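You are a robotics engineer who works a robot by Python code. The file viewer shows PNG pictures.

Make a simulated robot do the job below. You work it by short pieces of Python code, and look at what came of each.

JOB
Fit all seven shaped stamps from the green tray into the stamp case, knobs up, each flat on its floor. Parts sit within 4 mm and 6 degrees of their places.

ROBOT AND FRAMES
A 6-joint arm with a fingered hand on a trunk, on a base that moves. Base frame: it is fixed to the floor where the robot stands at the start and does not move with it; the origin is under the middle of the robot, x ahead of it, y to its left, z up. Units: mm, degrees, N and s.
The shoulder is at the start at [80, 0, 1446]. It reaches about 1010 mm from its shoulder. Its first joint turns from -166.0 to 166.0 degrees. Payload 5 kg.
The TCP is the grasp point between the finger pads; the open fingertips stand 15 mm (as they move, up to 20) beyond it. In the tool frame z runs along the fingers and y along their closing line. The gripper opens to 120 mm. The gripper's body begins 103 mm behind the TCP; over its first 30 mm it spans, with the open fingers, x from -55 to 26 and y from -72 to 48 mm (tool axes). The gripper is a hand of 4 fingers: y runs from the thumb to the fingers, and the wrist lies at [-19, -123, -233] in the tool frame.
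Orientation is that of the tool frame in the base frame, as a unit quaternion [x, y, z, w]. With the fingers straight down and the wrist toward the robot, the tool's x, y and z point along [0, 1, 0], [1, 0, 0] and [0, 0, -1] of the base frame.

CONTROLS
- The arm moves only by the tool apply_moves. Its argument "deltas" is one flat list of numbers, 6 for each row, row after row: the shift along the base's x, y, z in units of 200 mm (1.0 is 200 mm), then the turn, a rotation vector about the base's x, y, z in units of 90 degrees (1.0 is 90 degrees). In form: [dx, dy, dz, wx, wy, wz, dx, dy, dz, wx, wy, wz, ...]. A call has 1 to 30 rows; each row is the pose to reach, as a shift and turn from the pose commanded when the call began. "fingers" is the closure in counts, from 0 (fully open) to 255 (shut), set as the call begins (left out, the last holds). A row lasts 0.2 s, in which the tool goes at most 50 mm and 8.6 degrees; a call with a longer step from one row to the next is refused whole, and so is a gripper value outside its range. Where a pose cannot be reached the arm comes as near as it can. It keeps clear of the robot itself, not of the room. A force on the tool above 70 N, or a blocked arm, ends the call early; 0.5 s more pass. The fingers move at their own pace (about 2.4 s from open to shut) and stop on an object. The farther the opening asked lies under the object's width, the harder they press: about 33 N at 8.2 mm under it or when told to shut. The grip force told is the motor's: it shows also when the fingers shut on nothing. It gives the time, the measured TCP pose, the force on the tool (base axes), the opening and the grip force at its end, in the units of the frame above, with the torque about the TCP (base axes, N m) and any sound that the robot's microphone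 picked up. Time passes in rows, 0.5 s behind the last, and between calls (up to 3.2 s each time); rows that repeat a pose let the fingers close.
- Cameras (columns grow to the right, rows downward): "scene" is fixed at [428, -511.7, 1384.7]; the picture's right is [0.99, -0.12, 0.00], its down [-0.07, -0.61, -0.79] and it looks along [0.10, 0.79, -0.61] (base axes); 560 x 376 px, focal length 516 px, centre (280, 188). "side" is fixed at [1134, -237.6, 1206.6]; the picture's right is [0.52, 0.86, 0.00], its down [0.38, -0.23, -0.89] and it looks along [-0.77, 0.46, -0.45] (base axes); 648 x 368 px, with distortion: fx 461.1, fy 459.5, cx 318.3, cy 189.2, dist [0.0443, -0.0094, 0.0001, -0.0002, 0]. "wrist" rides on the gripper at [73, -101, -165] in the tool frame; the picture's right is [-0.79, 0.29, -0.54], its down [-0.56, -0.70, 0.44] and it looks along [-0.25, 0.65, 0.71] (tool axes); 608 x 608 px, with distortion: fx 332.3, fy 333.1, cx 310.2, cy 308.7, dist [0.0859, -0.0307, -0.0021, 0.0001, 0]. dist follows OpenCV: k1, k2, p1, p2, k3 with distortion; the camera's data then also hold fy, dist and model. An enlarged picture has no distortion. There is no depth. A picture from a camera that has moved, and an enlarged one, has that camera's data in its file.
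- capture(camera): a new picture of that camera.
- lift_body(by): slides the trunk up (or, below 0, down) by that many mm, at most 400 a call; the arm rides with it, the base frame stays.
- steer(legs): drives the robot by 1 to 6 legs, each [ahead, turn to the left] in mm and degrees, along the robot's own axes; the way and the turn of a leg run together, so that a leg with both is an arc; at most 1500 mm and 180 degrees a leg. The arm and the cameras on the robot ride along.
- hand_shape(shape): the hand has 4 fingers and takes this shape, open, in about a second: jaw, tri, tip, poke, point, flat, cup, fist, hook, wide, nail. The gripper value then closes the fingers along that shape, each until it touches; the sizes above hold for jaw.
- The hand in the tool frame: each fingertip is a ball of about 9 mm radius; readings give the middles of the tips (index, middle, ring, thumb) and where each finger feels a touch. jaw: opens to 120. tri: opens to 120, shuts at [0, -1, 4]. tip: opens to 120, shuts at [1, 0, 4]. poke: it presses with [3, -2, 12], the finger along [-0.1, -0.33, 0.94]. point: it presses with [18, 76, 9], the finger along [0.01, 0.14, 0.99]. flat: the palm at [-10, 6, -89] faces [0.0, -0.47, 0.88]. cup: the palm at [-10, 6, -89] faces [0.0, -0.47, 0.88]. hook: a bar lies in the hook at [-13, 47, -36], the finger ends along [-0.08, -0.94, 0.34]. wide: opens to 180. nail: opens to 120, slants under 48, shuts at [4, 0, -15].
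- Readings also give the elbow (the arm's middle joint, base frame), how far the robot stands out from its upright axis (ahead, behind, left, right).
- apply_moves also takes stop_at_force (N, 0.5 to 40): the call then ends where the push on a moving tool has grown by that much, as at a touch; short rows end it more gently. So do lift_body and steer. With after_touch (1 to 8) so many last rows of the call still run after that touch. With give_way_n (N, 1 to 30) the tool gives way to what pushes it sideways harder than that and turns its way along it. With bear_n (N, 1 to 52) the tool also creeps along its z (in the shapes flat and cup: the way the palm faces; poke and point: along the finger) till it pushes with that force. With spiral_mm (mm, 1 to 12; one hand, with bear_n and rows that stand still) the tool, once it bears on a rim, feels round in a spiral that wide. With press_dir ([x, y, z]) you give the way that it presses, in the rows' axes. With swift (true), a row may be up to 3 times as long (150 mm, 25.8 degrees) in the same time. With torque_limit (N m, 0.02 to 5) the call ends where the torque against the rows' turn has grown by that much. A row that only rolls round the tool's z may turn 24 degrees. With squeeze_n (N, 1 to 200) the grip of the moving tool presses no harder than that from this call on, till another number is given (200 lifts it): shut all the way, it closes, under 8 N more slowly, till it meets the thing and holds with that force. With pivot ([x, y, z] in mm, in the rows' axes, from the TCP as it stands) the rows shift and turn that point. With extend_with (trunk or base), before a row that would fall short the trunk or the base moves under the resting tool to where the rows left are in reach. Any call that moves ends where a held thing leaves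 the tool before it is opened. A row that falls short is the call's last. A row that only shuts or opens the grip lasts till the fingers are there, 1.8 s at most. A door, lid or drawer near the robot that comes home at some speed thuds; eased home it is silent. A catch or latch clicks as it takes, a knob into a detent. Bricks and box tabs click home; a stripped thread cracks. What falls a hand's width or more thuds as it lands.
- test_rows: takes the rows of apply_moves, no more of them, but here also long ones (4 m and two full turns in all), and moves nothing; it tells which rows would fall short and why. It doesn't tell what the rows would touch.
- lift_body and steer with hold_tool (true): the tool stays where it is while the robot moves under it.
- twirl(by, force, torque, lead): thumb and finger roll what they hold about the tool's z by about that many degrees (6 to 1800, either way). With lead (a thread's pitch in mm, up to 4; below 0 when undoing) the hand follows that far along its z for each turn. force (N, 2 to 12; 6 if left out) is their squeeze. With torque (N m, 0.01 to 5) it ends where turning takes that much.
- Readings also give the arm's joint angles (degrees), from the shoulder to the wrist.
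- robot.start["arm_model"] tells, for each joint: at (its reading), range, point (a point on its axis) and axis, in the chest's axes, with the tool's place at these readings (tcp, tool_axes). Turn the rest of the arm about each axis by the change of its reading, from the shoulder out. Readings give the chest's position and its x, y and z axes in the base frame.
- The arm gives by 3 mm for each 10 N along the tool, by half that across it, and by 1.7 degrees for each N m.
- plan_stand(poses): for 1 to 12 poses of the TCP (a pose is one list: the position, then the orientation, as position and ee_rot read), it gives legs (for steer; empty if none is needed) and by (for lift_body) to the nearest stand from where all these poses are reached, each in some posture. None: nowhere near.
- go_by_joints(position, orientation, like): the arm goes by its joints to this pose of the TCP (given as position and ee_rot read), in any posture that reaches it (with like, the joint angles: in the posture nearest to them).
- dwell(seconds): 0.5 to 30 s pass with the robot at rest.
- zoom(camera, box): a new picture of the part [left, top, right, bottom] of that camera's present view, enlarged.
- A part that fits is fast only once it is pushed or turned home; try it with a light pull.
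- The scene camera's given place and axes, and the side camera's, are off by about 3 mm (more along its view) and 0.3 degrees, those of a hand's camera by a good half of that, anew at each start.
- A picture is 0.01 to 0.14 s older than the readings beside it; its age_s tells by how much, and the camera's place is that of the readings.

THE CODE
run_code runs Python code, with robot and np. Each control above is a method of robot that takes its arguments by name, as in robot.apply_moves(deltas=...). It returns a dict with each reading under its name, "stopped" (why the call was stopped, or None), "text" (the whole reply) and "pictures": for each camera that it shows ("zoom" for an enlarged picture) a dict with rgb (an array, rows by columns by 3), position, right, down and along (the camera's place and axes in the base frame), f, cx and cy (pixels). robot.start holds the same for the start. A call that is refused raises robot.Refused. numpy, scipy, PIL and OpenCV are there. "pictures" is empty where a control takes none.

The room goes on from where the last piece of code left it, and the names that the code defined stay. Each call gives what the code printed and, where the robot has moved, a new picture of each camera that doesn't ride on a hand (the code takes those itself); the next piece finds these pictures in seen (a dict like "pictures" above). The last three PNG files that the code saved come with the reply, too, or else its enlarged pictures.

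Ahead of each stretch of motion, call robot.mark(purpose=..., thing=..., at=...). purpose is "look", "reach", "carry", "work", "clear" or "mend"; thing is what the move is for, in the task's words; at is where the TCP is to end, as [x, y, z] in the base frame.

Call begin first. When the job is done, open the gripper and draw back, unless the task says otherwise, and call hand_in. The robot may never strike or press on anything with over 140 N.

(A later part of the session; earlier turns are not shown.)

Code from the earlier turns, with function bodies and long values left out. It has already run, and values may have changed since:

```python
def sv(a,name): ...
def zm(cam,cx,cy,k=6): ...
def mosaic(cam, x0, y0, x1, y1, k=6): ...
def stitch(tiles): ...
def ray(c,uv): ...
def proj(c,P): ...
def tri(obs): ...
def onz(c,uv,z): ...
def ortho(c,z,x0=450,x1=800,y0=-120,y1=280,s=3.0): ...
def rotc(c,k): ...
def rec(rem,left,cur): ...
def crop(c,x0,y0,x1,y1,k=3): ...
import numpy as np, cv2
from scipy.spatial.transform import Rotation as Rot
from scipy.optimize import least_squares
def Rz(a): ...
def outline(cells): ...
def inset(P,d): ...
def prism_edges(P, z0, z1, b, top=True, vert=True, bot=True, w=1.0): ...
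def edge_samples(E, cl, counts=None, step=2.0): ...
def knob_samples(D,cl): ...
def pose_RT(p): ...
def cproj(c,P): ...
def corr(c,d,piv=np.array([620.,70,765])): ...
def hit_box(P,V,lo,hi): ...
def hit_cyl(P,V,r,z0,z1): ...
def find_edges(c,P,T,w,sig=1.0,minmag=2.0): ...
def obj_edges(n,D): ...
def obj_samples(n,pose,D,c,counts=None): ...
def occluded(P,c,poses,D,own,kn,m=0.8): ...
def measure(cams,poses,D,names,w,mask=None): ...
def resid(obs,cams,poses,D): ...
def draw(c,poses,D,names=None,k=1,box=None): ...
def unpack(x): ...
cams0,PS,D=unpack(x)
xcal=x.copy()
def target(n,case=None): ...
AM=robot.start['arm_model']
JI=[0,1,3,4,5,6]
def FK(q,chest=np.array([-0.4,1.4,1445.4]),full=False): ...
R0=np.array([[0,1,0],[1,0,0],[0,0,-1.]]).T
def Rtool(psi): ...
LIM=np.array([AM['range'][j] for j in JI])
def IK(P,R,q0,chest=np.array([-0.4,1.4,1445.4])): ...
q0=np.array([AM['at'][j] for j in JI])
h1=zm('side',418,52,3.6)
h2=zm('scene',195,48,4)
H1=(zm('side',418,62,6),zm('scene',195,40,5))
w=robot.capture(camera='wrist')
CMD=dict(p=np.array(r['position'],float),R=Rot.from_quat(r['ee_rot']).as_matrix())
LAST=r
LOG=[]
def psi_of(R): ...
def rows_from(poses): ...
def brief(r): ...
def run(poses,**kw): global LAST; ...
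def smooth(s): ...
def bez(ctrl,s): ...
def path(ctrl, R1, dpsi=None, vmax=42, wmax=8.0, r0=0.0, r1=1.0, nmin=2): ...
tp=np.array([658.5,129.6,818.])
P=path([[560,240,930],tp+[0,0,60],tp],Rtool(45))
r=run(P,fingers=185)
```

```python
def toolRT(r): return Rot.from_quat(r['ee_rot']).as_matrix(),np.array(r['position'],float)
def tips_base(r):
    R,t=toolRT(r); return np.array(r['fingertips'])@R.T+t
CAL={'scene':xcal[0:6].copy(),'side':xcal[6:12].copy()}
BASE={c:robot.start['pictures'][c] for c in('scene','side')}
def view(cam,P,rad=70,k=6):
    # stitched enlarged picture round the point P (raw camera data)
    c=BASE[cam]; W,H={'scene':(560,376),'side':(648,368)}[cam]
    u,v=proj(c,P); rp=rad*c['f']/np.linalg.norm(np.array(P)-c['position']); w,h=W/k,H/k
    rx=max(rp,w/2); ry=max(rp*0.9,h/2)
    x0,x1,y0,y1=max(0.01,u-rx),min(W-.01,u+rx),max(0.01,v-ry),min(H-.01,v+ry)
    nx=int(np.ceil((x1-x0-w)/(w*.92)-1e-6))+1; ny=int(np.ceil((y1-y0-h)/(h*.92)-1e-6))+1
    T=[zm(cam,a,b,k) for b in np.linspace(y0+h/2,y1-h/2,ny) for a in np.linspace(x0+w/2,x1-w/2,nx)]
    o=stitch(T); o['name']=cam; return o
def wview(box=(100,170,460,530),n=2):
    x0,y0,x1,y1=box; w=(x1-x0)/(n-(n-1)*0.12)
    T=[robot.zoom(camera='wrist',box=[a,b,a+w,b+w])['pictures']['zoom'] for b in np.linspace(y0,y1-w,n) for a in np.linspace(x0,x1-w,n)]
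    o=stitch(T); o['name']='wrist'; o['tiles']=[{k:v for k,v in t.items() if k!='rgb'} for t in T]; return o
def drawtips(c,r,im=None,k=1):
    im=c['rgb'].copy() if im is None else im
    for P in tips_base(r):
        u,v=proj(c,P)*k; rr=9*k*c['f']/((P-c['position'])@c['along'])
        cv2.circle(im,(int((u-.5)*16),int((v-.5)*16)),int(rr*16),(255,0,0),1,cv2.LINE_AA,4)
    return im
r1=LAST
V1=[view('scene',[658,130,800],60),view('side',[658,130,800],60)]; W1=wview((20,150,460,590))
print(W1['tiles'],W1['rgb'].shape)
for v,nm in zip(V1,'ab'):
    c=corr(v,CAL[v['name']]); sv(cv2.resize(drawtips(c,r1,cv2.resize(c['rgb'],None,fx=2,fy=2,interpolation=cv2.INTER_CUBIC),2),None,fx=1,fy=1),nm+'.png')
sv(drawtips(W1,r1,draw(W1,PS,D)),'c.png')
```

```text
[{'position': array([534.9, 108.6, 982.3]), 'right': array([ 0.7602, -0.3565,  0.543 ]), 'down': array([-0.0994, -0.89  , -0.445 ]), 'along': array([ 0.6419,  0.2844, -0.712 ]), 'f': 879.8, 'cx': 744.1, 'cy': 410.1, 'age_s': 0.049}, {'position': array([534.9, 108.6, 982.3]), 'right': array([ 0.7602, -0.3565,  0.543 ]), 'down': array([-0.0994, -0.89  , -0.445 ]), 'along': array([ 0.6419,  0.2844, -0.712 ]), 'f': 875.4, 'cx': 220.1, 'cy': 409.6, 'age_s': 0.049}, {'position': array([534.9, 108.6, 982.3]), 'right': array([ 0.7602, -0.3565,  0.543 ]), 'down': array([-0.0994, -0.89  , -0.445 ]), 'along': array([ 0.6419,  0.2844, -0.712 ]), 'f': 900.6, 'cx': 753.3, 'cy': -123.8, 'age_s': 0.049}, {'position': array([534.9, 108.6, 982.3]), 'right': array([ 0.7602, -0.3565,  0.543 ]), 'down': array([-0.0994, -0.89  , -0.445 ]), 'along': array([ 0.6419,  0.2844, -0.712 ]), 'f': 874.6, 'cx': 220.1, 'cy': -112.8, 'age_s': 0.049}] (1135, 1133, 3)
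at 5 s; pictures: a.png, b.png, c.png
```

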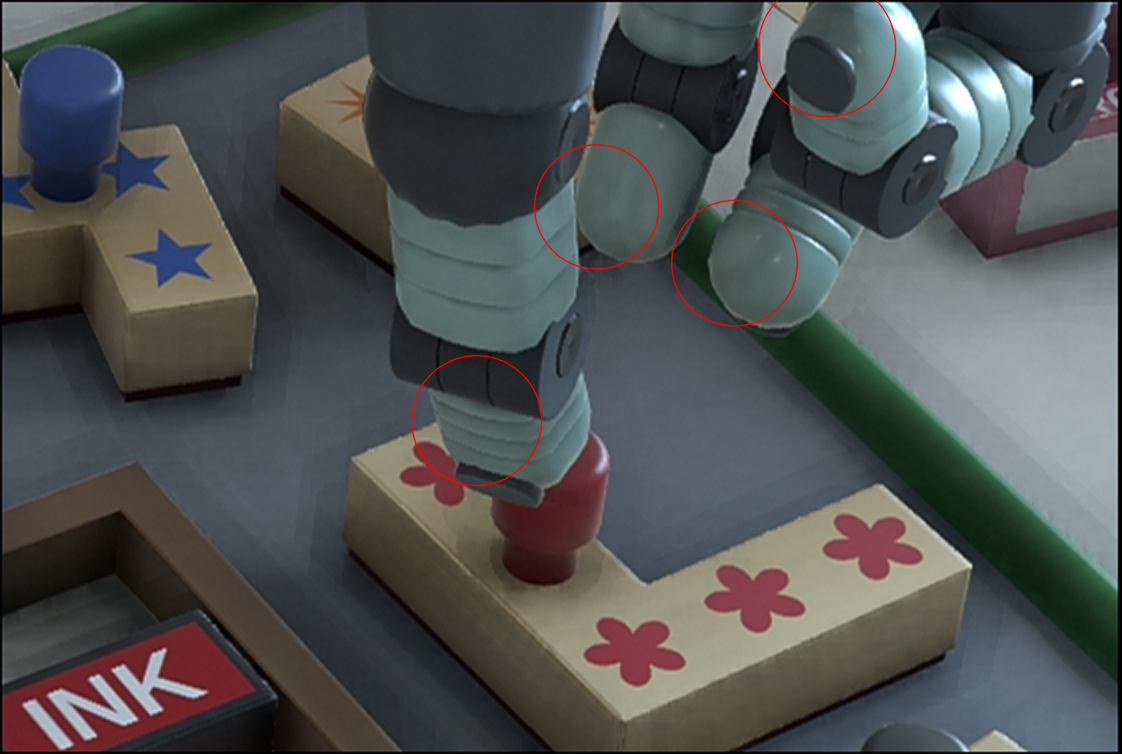

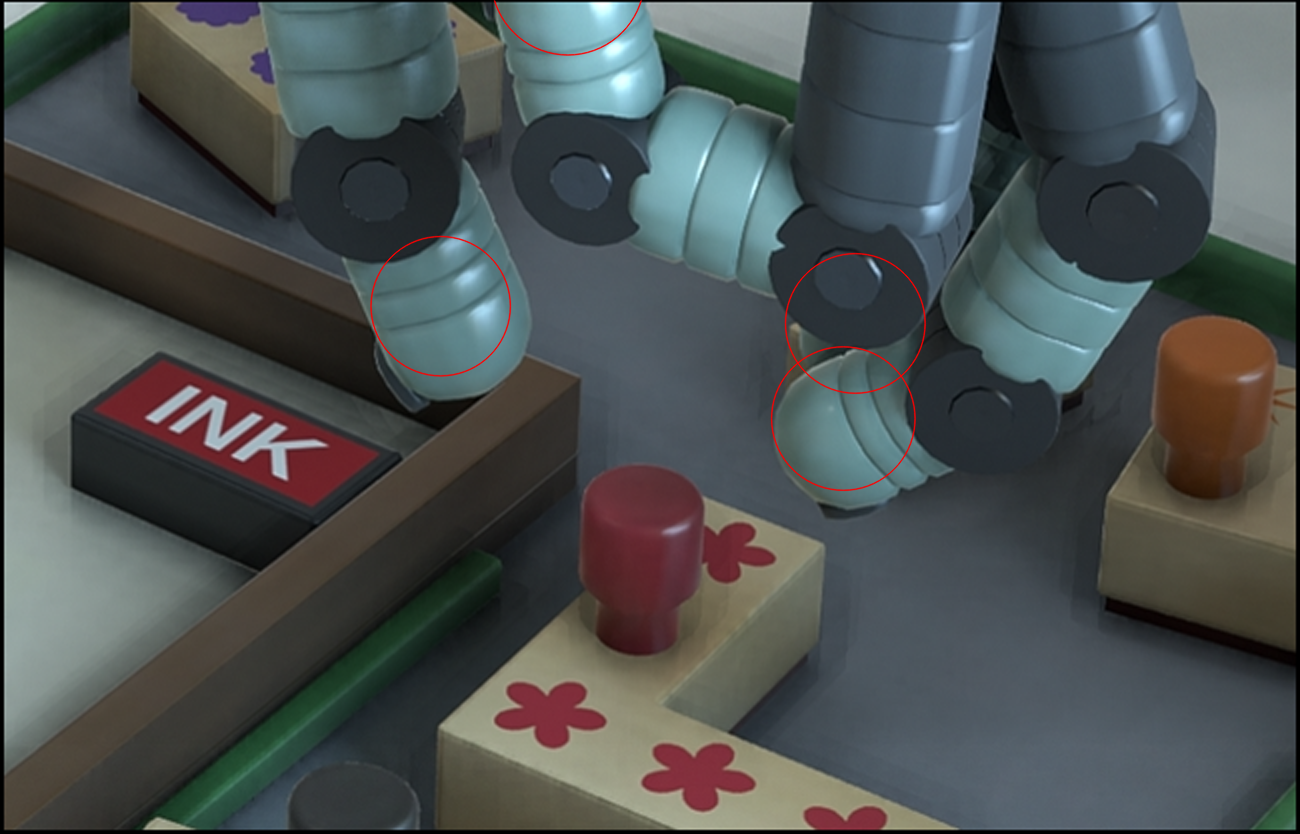

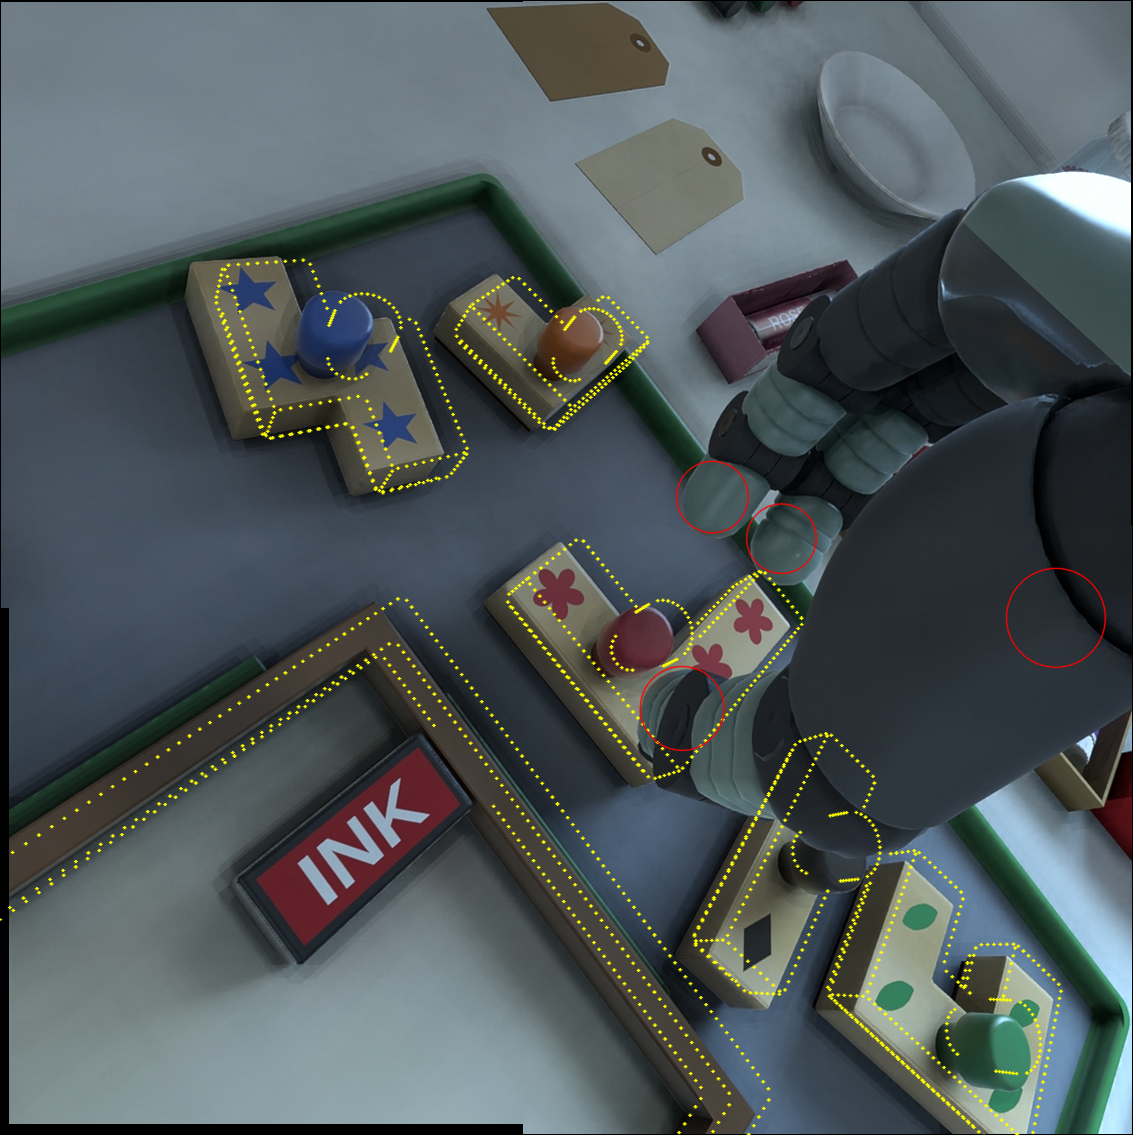

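```python
def fingermask(r,m=4):
    # rough shadow of the hand: capsules from the tips up to the palm
    R,t=toolRT(r); tp=np.array(r['fingertips'],float); C=[]
    for i in(0,1):
        a=tp[i]; b=a+[0,19,-13]; c=b+[0,16,-22]; d=np.array([a[0],25,-98]); C+=[(a,b,10.5),(b,c,11),(c,d,12)]
    a=tp[3]; b=a+[0,-9,-22]; c=b+[0,-4,-35]; d=np.array([0,-45,-115.]); C+=[(a,b,12),(b,c,13),(c,d,18)]
    a=tp[2]; b=np.array([-34,4,-43.]); c=np.array([-36,30,-42.]); d=np.array([-38,28,-95.]); C+=[(a,b,10.5),(b,c,11),(c,d,12)]
    C+=[(np.array([-15,0,-125.]),np.array([-19,-123,-233.]),45)]
    S=np.array([np.r_[(a+(b-a)*s)@R.T+t,rr] for a,b,rr in C for s in np.linspace(0,1,8)])
    def f(c,P):
        V=c['position']-P; L=np.linalg.norm(V,axis=1); V=V/L[:,None]; d=S[None,:,:3]-P[:,None]; al=(d*V[:,None]).sum(-1)
        al=np.clip(al,0,L[:,None]-40); return (np.linalg.norm(d-al[...,None]*V[:,None],axis=-1)<S[None,:,3]+m).any(1)
    return f
def fit_cam(c,poses,names,d0,mask,ws=(2.0,1.0,0.7)):
    d=np.array(d0,float); c['_f']=np.sqrt(c['rgb'].astype(np.float32)/255+0.02)*255
    for w in ws:
        obs=measure([corr(c,d)],poses,D,names,w,mask); obs=[o for o in obs if len(o['idx'])]
        f=lambda d:np.concatenate(resid(obs,[corr(c,d)],poses,D))
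        d=least_squares(f,d,loss='soft_l1',f_scale=0.15,max_nfev=10,x_scale='jac').x
    return d,np.sqrt(np.mean(f(d)**2)),len(f(d))
# initial guess from knob tops seen in the wrist picture
ids={'blue':(337,318),'orange':(577,329),'red':(643,636),'green':(998,1050)}
f0=lambda d:np.concatenate([proj(corr(W1,np.r_[d,0,0,0]),np.array(PS[n][:3])+[0,0,41.8])-uv for n,uv in ids.items()])
d0=least_squares(f0,np.zeros(3)).x; print(d0,f0(d0).round(1))
dW,e,n=fit_cam(W1,PS,['blue','orange','red','green','black','case'],np.r_[d0,0,0,0],fingermask(r1)); print(dW.round(2),e,n)
Wc=corr(W1,dW)
Vc=[corr(v,CAL[v['name']]) for v in V1]
tb=tips_base(r1); print(tb.round(1))
# ball centres read off the pictures
obs_t={0:[(Vc[0],(638/2,200/2)),(Wc,(716,503))],1:[(Vc[0],(773/2,266/2)),(Vc[1],(846/2,438/2)),(Wc,(785,548))],3:[(Vc[1],(458/2,328/2)),(Vc[0],(516/2,420/2))]}
for i,o in obs_t.items():
    P,e=tri(o); print(i,(P-tb[i]).round(2),np.round(e,2))
Rr=Rot.from_rotvec(np.radians(dW[3:])).as_matrix()
for nme in('red','case'):
    Pv=np.array(PS[nme][:3])+[0,0,35]; Pb=Rr.T@(Pv-Wc['position'])+W1['position']; print(nme,'vision-base by wrist cam',(Pv-Pb).round(2))
sv(draw(Wc,PS,D),'c.png')
```

```text
[ 7.18654415 -0.75807535  1.39245277] [ 0.2  1.1 -1.6  1.4 -1.7 -1.4  3.  -0.9]
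[ 5.61  0.88 -1.73 -0.16 -0.34 -0.18] 0.15894933554944207 1056
[[668.5 154.8 811.4]
 [684.9 140.2 811.4]
 [677.  100.2 882.7]
 [639.5 110.  812.8]]
0 [ 4.89 -2.36  2.37] [0.39 0.39]
1 [ 4.67 -3.    1.18] [0.27 0.35 0.1 ]
3 [ 5.34 -0.83  0.06] [0.15 0.15]
red vision-base by wrist cam [ 6.85 -0.02 -1.09]
case vision-base by wrist cam [ 6.65  0.24 -1.43]
at 5 s; pictures: c.png
```

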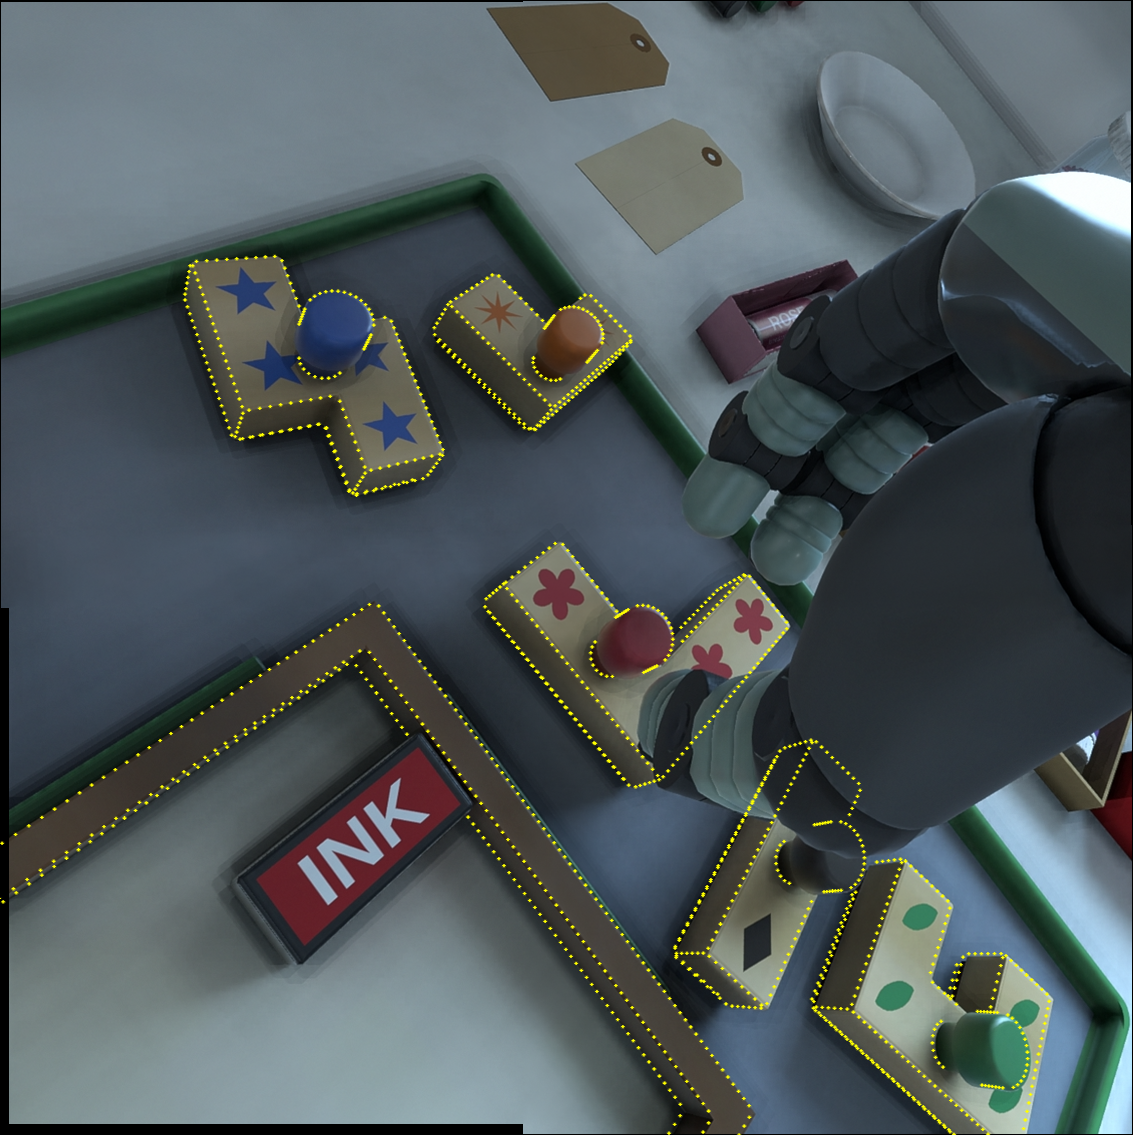

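```python
OFF=np.array([5.0,-1.9,0.9])   # vision - base
def grasp_pose(n,psi,ky=1.6,h=15.0,tz=5.0):
    R=Rtool(psi); k=np.array(PS[n][:3])+[0,0,D['H']+h]-OFF
    return k-R@np.array([0,ky,tz]),R
g,R=grasp_pose('red',45); print(g)
g=g+[-0.2,0.1,1.0]
robot.mark(purpose='reach',thing='red stamp',at=g.round(1).tolist())
r=run(path([g+[0,0,22],g],R,vmax=12),fingers=185)
r=run([(g,R)],fingers=255,squeeze_n=14)
r2=LAST
V2=[view('scene',[658,130,780],60),view('side',[658,130,780],60)]; W2=wview((150,260,400,510))
for v,nm in zip(V2,'ab'):
    c=corr(v,CAL[v['name']]); sv(draw(c,PS,D,['red'],k=2),nm+'.png')
sv(W2['rgb'],'c.png')
```

```text
[652.38213198 130.41063417 785.07697211]
t 6.3 pos [651.5, 129.9, 784.4] psi 44.82 err [-0.68 -0.61 -1.68] [ 0.21 -0.09 -0.18] F [0.6, -0.3, -0.3] M [-0.01, -0.02, -0.01] open 32.8 ff 0.1 stopped None
  tips [[11.0, 24.8, 5.6], [-10.9, 26.1, 5.6], [-33.6, -7.4, -65.9], [-0.3, -27.4, 4.0]] q [-3.4, 17.8, 0.0, 69.9, 27.3, -61.1, -49.2] chest [-0.3, 1.2, 1445.4]
   joints allow a turn about the tool's z of [140.0, -50.0]
t 7.8 pos [651.1, 129.8, 784.4] psi 44.82 err [-1.08 -0.71 -1.68] [ 0.21 -0.09 -0.18] F [-0.4, 0.0, 0.0] M [-0.02, 0.04, -0.01] open 5.6 ff 10.0 stopped None
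  tips [[11.1, 11.7, 4.4], [-11.0, 9.0, 4.3], [-33.7, -8.1, -66.8], [-0.3, -13.4, 2.9]] q [-3.4, 17.8, 0.0, 70.0, 27.3, -61.2, -49.1] chest [-0.4, 1.2, 1445.4]
   mean force [0.13, 0.0, 0.09]
   touch [[6.2, 7.0, 5.3], [-4.9, 6.1, 4.0], None, [1.0, -5.7, 4.0]]
   joints allow a turn about the tool's z of [140.0, -50.0]
at 8 s; pictures: scene, side, a.png, b.png, c.png
```

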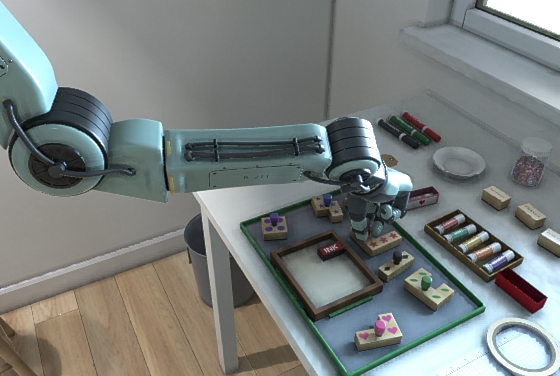

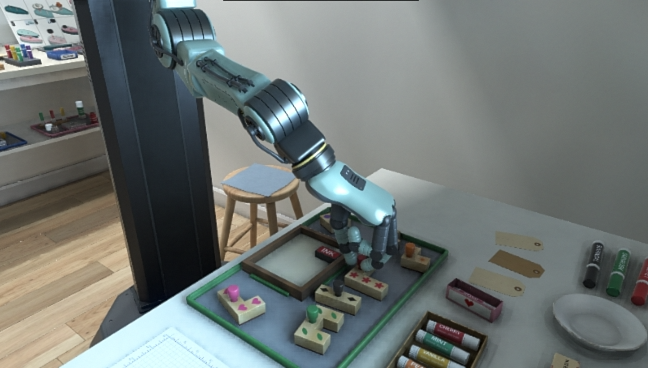

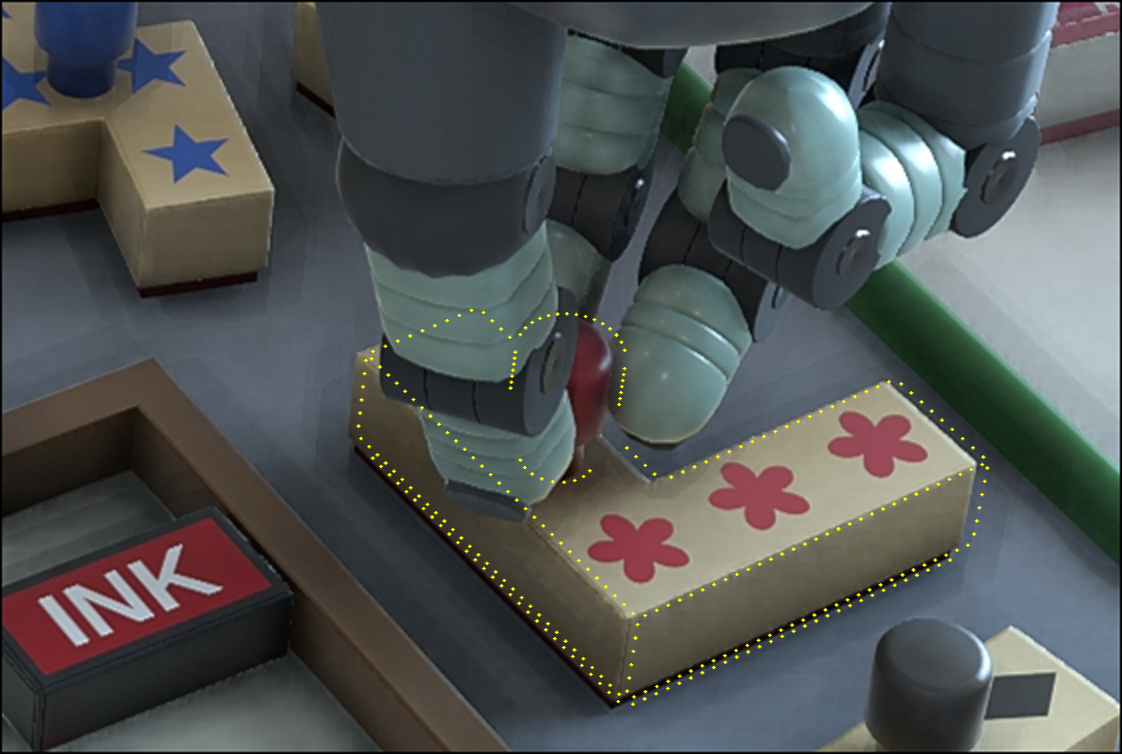

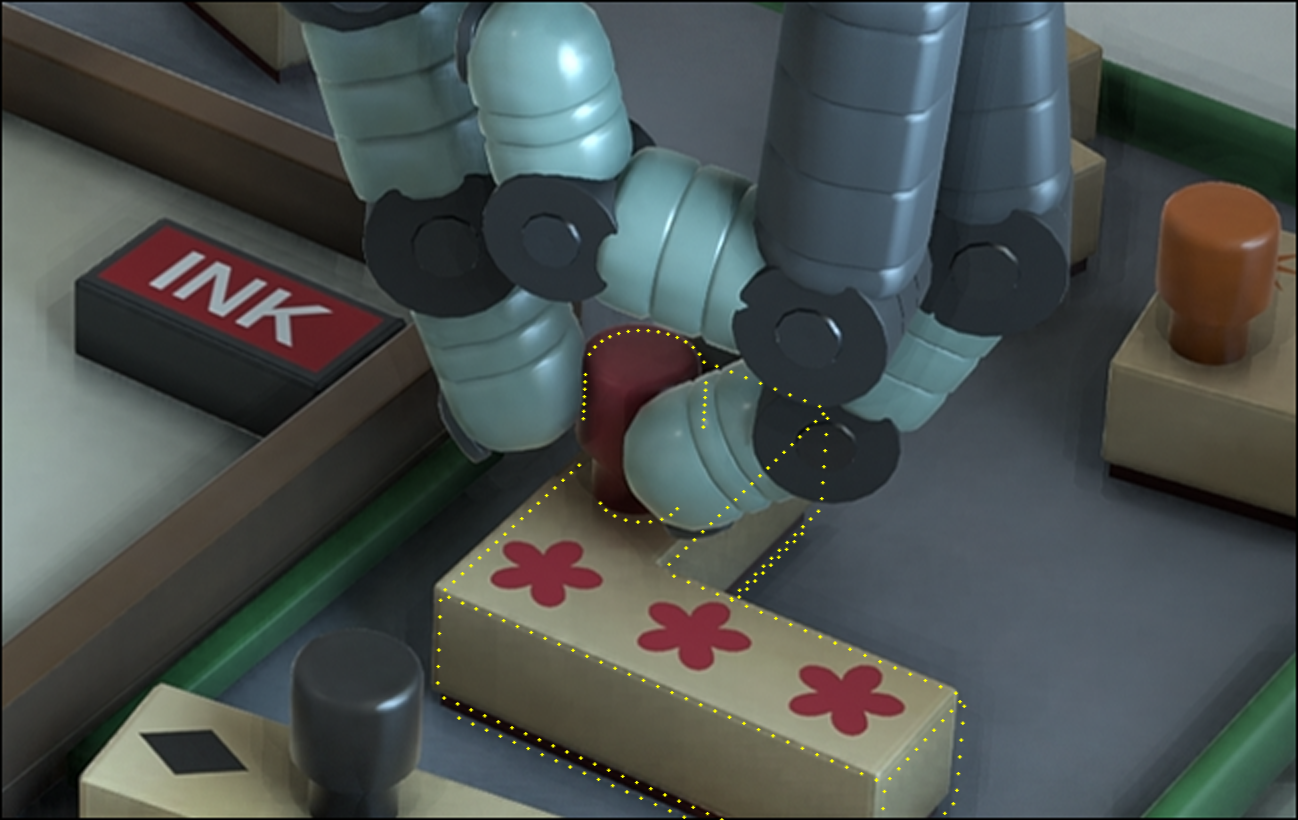

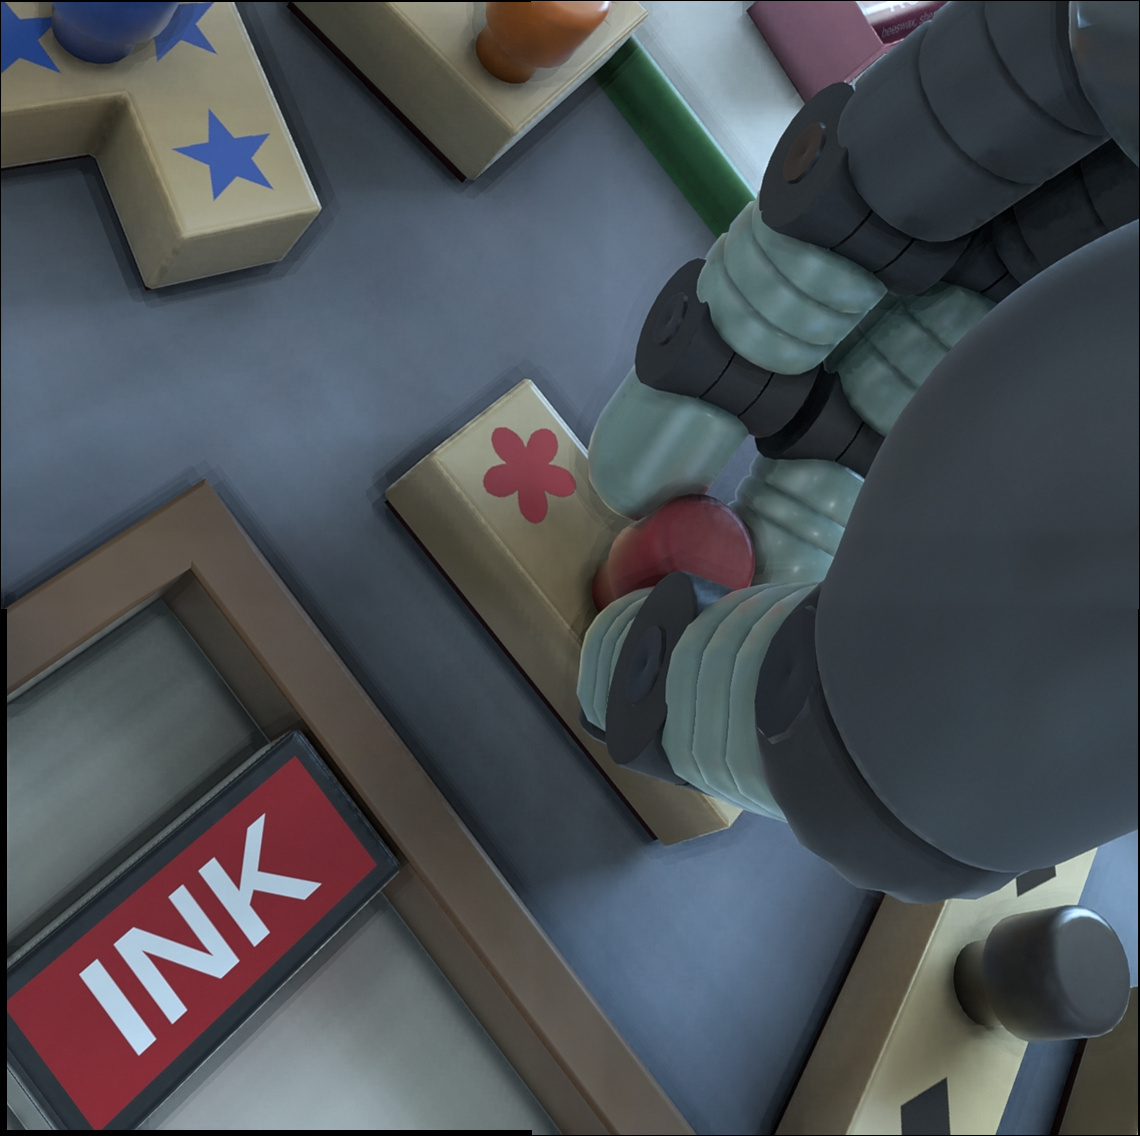

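```python
def prep(c):
    if '_f' not in c: c['_f']=np.sqrt(c['rgb'].astype(np.float32)/255+0.02)*255
    return c
# wrist camera mount correction, kept in the tool frame
def cam_in_tool(c,r,off=None):
    R,t=toolRT(r); off=OFF if off is None else off
    return R.T@(c['position']-off-t),R.T@np.stack([c['right'],c['down'],c['along']],1)
def wrist_guess(W,r):
    R,t=toolRT(r); o=dict(W); o['position']=R@WT[0]+t+OFF; A=R@WT[1]; o['right'],o['down'],o['along']=A.T; return o
WT=cam_in_tool(Wc,r1)
def visible(c,poses,names,m=0):
    out=[]
    for n in names:
        P=obj_samples(n,poses[n],D,c)[0]; z=(P-c['position'])@c['along']; uv=cproj(c,P); H,W=c['rgb'].shape[:2]
        if ((z>20)&(uv[:,0]>0)&(uv[:,0]<W)&(uv[:,1]>0)&(uv[:,1]<H)).sum()>10: out.append(n)
    return out
def fit_obj(n,pose,cams,poses,mask,ws=(2.0,1.0,0.6),dof=(0,1,2,3,4,5),prior=None):
    p=np.r_[pose,np.zeros(6-len(pose))].astype(float); dof=list(dof); ps=dict(poses)
    for w in ws:
        ps[n]=p; obs=[o for o in measure(cams,ps,D,[n],w,mask) if len(o['idx'])]; pz=p.copy()
        def f(x):
            q=p.copy(); q[dof]=x; ps[n]=q; return np.r_[np.concatenate(resid(obs,cams,ps,D)),(x-pz[dof])*0.02]
        s=least_squares(f,p[dof],loss='soft_l1',f_scale=0.12,max_nfev=12); p[dof]=s.x
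    rr=f(s.x); cov=np.linalg.pinv(s.jac.T@s.jac)*np.mean(rr**2)*4
    return p,dict(rms=round(float(np.sqrt(np.mean(rr**2))),3),n=[len(o['idx']) for o in obs],sd=np.sqrt(np.diag(cov)).round(2).tolist())
def wrist_fit(W,r,poses,static,mask):
    g=wrist_guess(prep(W),r); st=visible(g,poses,static)
    d,e,n=fit_cam(g,poses,st,np.zeros(6),mask,ws=(1.8,0.9,0.6)); c=corr(g,d)
    Rr=Rot.from_rotvec(np.radians(d[3:])).as_matrix(); t=np.array(r['position'])+OFF
    print('  wrist fit',d.round(2),round(e,3),n,st,'shift at TCP',(Rr@(t-g['position'])+c['position']-t).round(2)); return c
def in_tool(p,r):
    R,t=toolRT(r); Rp,tp=pose_RT(p); return R.T@(tp-OFF-t),R.T@Rp
def from_tool(h,R,t):
    Rp=R@h[1]; tp=R@h[0]+t+OFF
    z=Rp[:,2]; ax=np.cross([0,0,1.],z); s=np.linalg.norm(ax); rv=ax/max(s,1e-12)*np.arcsin(s)
    Y=Rot.from_rotvec(rv).as_matrix().T@Rp
    return np.r_[tp,np.degrees(np.arctan2(Y[1,0],Y[0,0])),np.degrees(rv[:2])]
m2=fingermask(r2,2)
C2=[corr(prep(v),CAL[v['name']]) for v in V2]
Wc2=wrist_fit(W2,r2,PS,[n for n in PS if n!='red'],m2)
p_a,i=fit_obj('red',PS['red'],C2,PS,m2); print(p_a.round(2),i)
p_b,i=fit_obj('red',p_a,C2+[Wc2],PS,m2,ws=(1.,0.6)); print(p_b.round(2),i,PS['red'])
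HOLD=in_tool(p_b,r2); print('knob at grasp height in tool',(HOLD[0]+HOLD[1]@[0,0,D['H']+15]).round(2))
ps=dict(PS,red=p_b)
sv(draw(C2[0],ps,D,k=2),'a.png');sv(draw(C2[1],ps,D,k=2),'b.png');sv(draw(Wc2,ps,D),'c.png')
```

```text
wrist fit [1.66 0.05 0.5  0.3  0.06 0.03] 0.102 470 ['blue', 'orange', 'black', 'green', 'case'] shift at TCP [1.49 0.98 0.48]
[6.5676e+02 1.2973e+02 7.4614e+02 2.3220e+01 1.1000e-01 2.0000e-02] {'rms': 0.109, 'n': [199, 152], 'sd': [0.05, 0.08, 0.05, 0.09, 0.14, 0.12]}
[6.5678e+02 1.2985e+02 7.4616e+02 2.3100e+01 3.0000e-01 1.0000e-02] {'rms': 0.117, 'n': [198, 152, 60], 'sd': [0.05, 0.07, 0.05, 0.09, 0.14, 0.13]} [np.float64(658.5135028273554), np.float64(129.64200501603594), np.float64(746.1769221363045), np.float64(23.35783285843724)]
knob at grasp height in tool [0.76 1.71 4.35]
at 8 s; pictures: a.png, b.png, c.png
```

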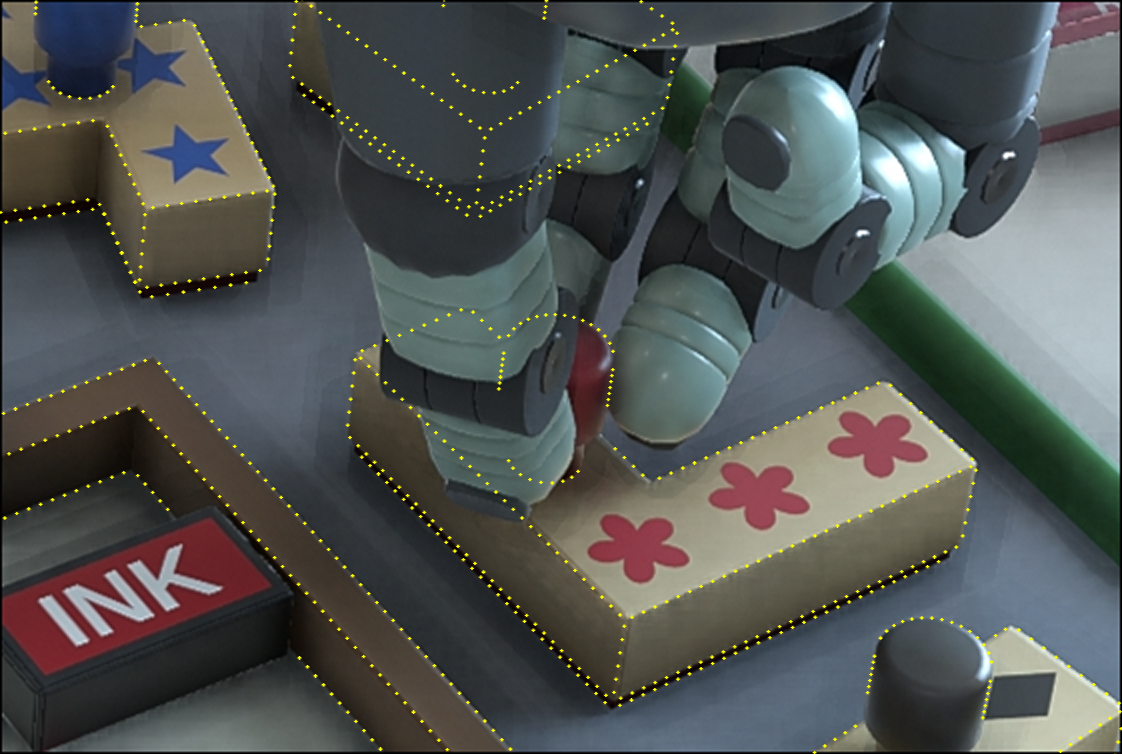

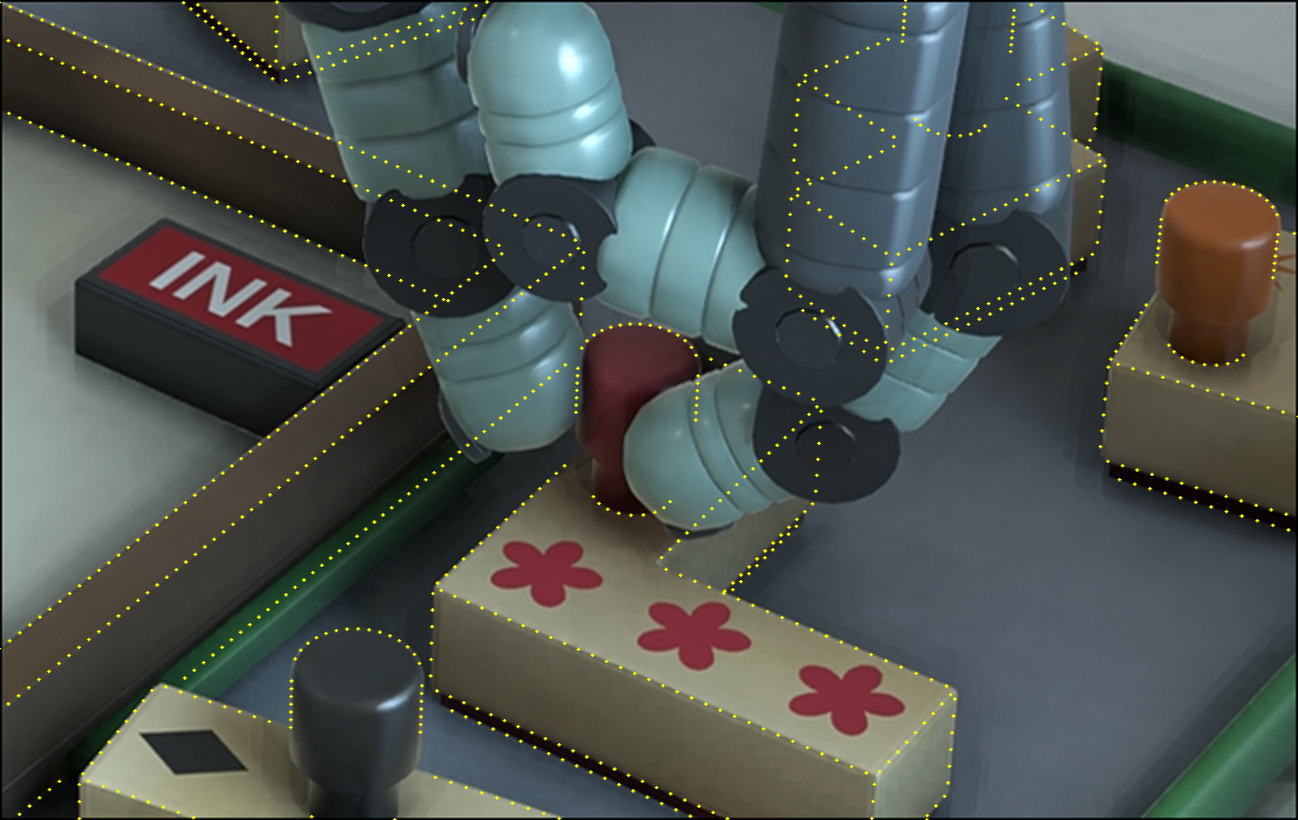

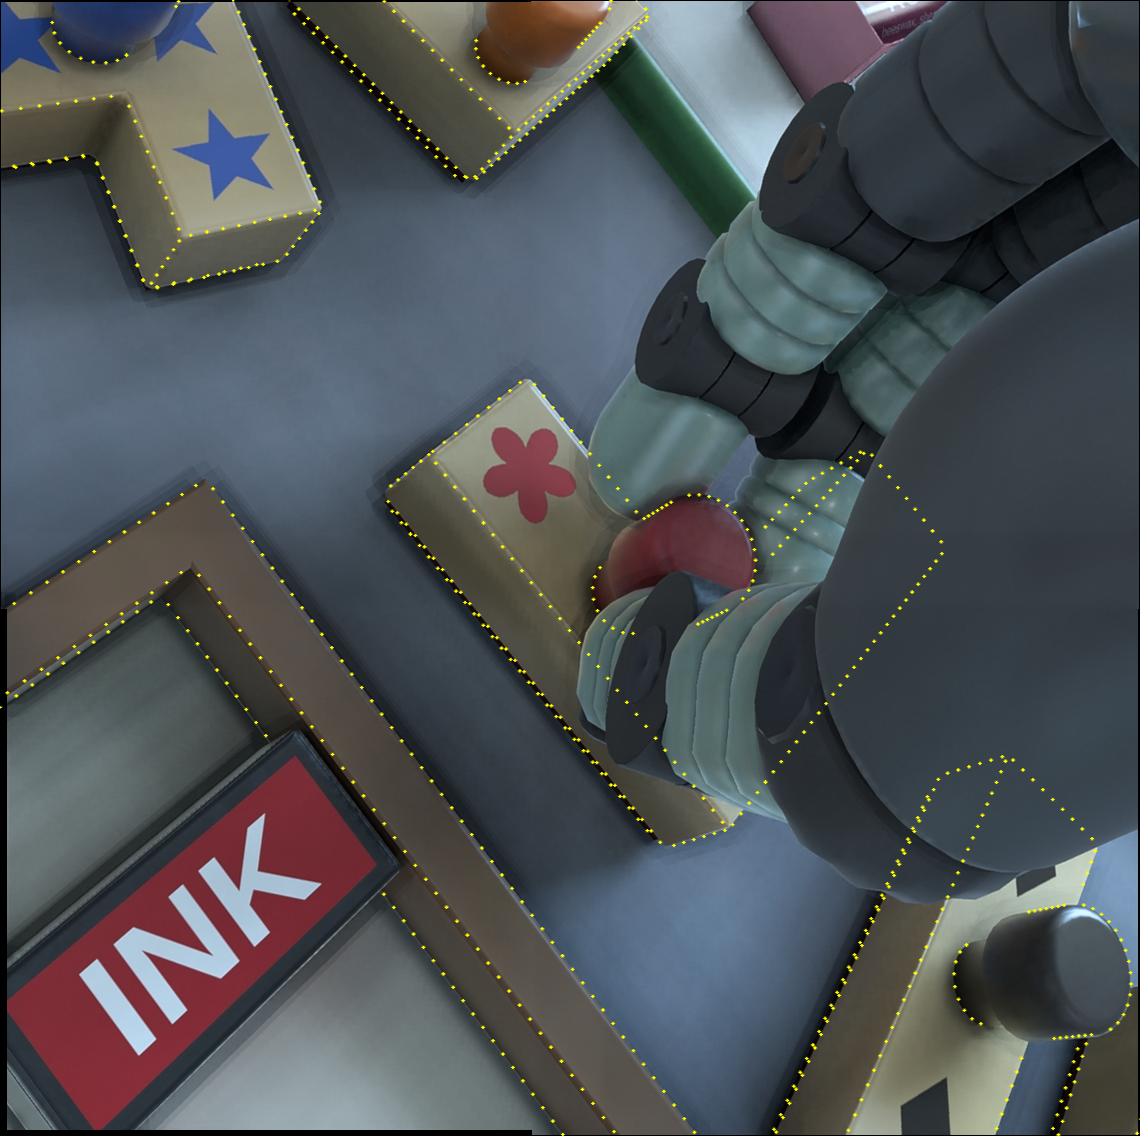

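```python
np.set_printoptions(suppress=True,linewidth=170)
OFF=np.array([4.2,-2.35,0.1])   # vision - commanded
def cmdr(r):
    o=dict(r); o['position']=CMD['p'].copy(); o['ee_rot']=Rot.from_matrix(CMD['R']).as_quat(); return o
def fingermask_v(r,m=2):
    o=dict(r); o['position']=np.array(r['position'])+OFF; return fingermask(o,m)
c2=cmdr(r2); WT=cam_in_tool(Wc2,c2); HOLD=in_tool(p_b,c2); print(WT[0],(HOLD[0]+HOLD[1]@[0,0,D['H']+15]).round(2))
# ink pad
_oe=obj_edges
def obj_edges(n,D):
    if n=='ink':
        I=np.array([[-1,-1],[1,-1],[1,1],[-1,1]])*np.array([D['ku'],D['kv']])/2
        return prism_edges(I,0,D['kh'],0.5)
    return _oe(n,D)
_os=obj_samples
def obj_samples(n,pose,D,c,counts=None):
    if n!='ink': return _os(n,pose,D,c,counts)
    R,t=pose_RT(pose); P,T,W,cn=edge_samples(obj_edges(n,D),R.T@(c['position']-t),counts); return P@R.T+t,T@R.T,W,cn,np.zeros(len(P),bool)
def to_case(p,case=None):
    case=PS['case'] if case is None else case
    return Rz(case[3]).T@(np.array(p[:3])-case[:3])
D.update(ku=43.,kv=21.,kh=12.)
cs=PS['case']; ip=np.r_[np.array(cs[:3])+Rz(cs[3])@[33,33,D['CF']],cs[3]]
def ortho_case(c,z,u0,u1,v0,v1,s=12,case=None):
    case=PS['case'] if case is None else case
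    U,V=np.meshgrid(np.arange(u0,u1,1/s)+.5/s,np.arange(v1,v0,-1/s)-.5/s)
    P=np.stack([U,V,np.full_like(U,z)],-1)@Rz(case[3]).T+case[:3]
    uv=cproj(c,P).astype(np.float32); return cv2.remap(c['rgb'],uv[...,0]-.5,uv[...,1]-.5,cv2.INTER_CUBIC)
ims=[]
for c in(cams0[0],cams0[1],Wc,Wc2):
    im=ortho_case(c,18.0,0,70,14,76,s=10); im=(255*(im/255.)**0.6).astype(np.uint8).copy()
    for u in(11,55): cv2.line(im,(u*10,0),(u*10,620),(255,255,0),1)
    for v in(22,44,66): cv2.line(im,(0,(76-v)*10),(700,(76-v)*10),(255,255,0),1)
    ims.append(im)
sv(np.vstack([np.hstack(ims[:2]),np.hstack(ims[2:])]),'a.png')
# finger room
def finger_pts(op=4):
    S=[]
    for x in(11,-11):
        a=np.array([x,10.5+op,4.4]); b=a+[0,21,-11]; c=b+[0,16,-22]
        S+=[np.r_[a+(b-a)*s,9+1.5*s] for s in np.linspace(0,1,6)]+[np.r_[b+(c-b)*s,10.5] for s in np.linspace(0,1,4)]+[np.r_[a+[0,5,6],5]]
    a=np.array([0,-14.5-op,3]); b=a+[0,-11,-21]
    S+=[np.r_[a+(b-a)*s,10.5+1*s] for s in np.linspace(0,1,6)]+[np.r_[a+[0,-7,4],6]]
    return np.array(S)
def room(n,psi,others,at=None):
    t=target(n) if at is None else at; R=Rtool(psi); k=np.array(t[:3])+[0,0,D['H']+15]; T=k-R@[0.8,1.6,4.4]; S=finger_pts(); P=S[:,:3]@R.T+T; m=99
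    for o in others:
        dr=np.maximum(np.linalg.norm(P[:,:2]-o[:2],axis=1)-D['R'],0); dz=np.maximum(P[:,2]-(o[2]+D['H']+D['K']),0)
        m=min(m,(np.hypot(dr,dz)-S[:,3]).min())
    return m
order=['red','green','blue','black','pink','orange','purple']
psis=np.arange(-150,151,15); print('      ',psis)
for i,n in enumerate(order):
    print(n.ljust(7),np.array([room(n,p,[target(o) for o in order[:i]]) for p in psis]).round(0).astype(int))
```

```text
[  73.17466372  -99.08808925 -162.39975524] [0.78 1.35 5.22]
       [-150 -135 -120 -105  -90  -75  -60  -45  -30  -15    0   15   30   45   60   75   90  105  120  135  150]
red     [99 99 99 99 99 99 99 99 99 99 99 99 99 99 99 99 99 99 99 99 99]
green   [40 44 46 39 32 27 23 23 26 32 39 46 46 43 37 29 21 15 14 15 13]
blue    [ 2  3  7 13 19 25 22 18 14  7 -1 -6 -4 -5 -6  0  8 14 18 22 22]
black   [ 7 11  9  6  6  7  1 -2 -3  1  6 13 12  4 -2 -2 -1 -4 -8 -7 -6]
pink    [ 2  3  7 13 19 25 22 18 14  7 -1 -6 -4 -5 -6  0  8 14 18 22 22]
orange  [12  4 -2 -2 -1 -4 -8 -7 -6 -8 -6  1  7  8  8  6  6  7  1 -2 -3]
purple  [ 11   9   6   1  -6 -10  -8  -7 -10  -9  -2   3   5   3   3   9   3  -3  -7  -7  -3]
at 8 s; pictures: a.png
```

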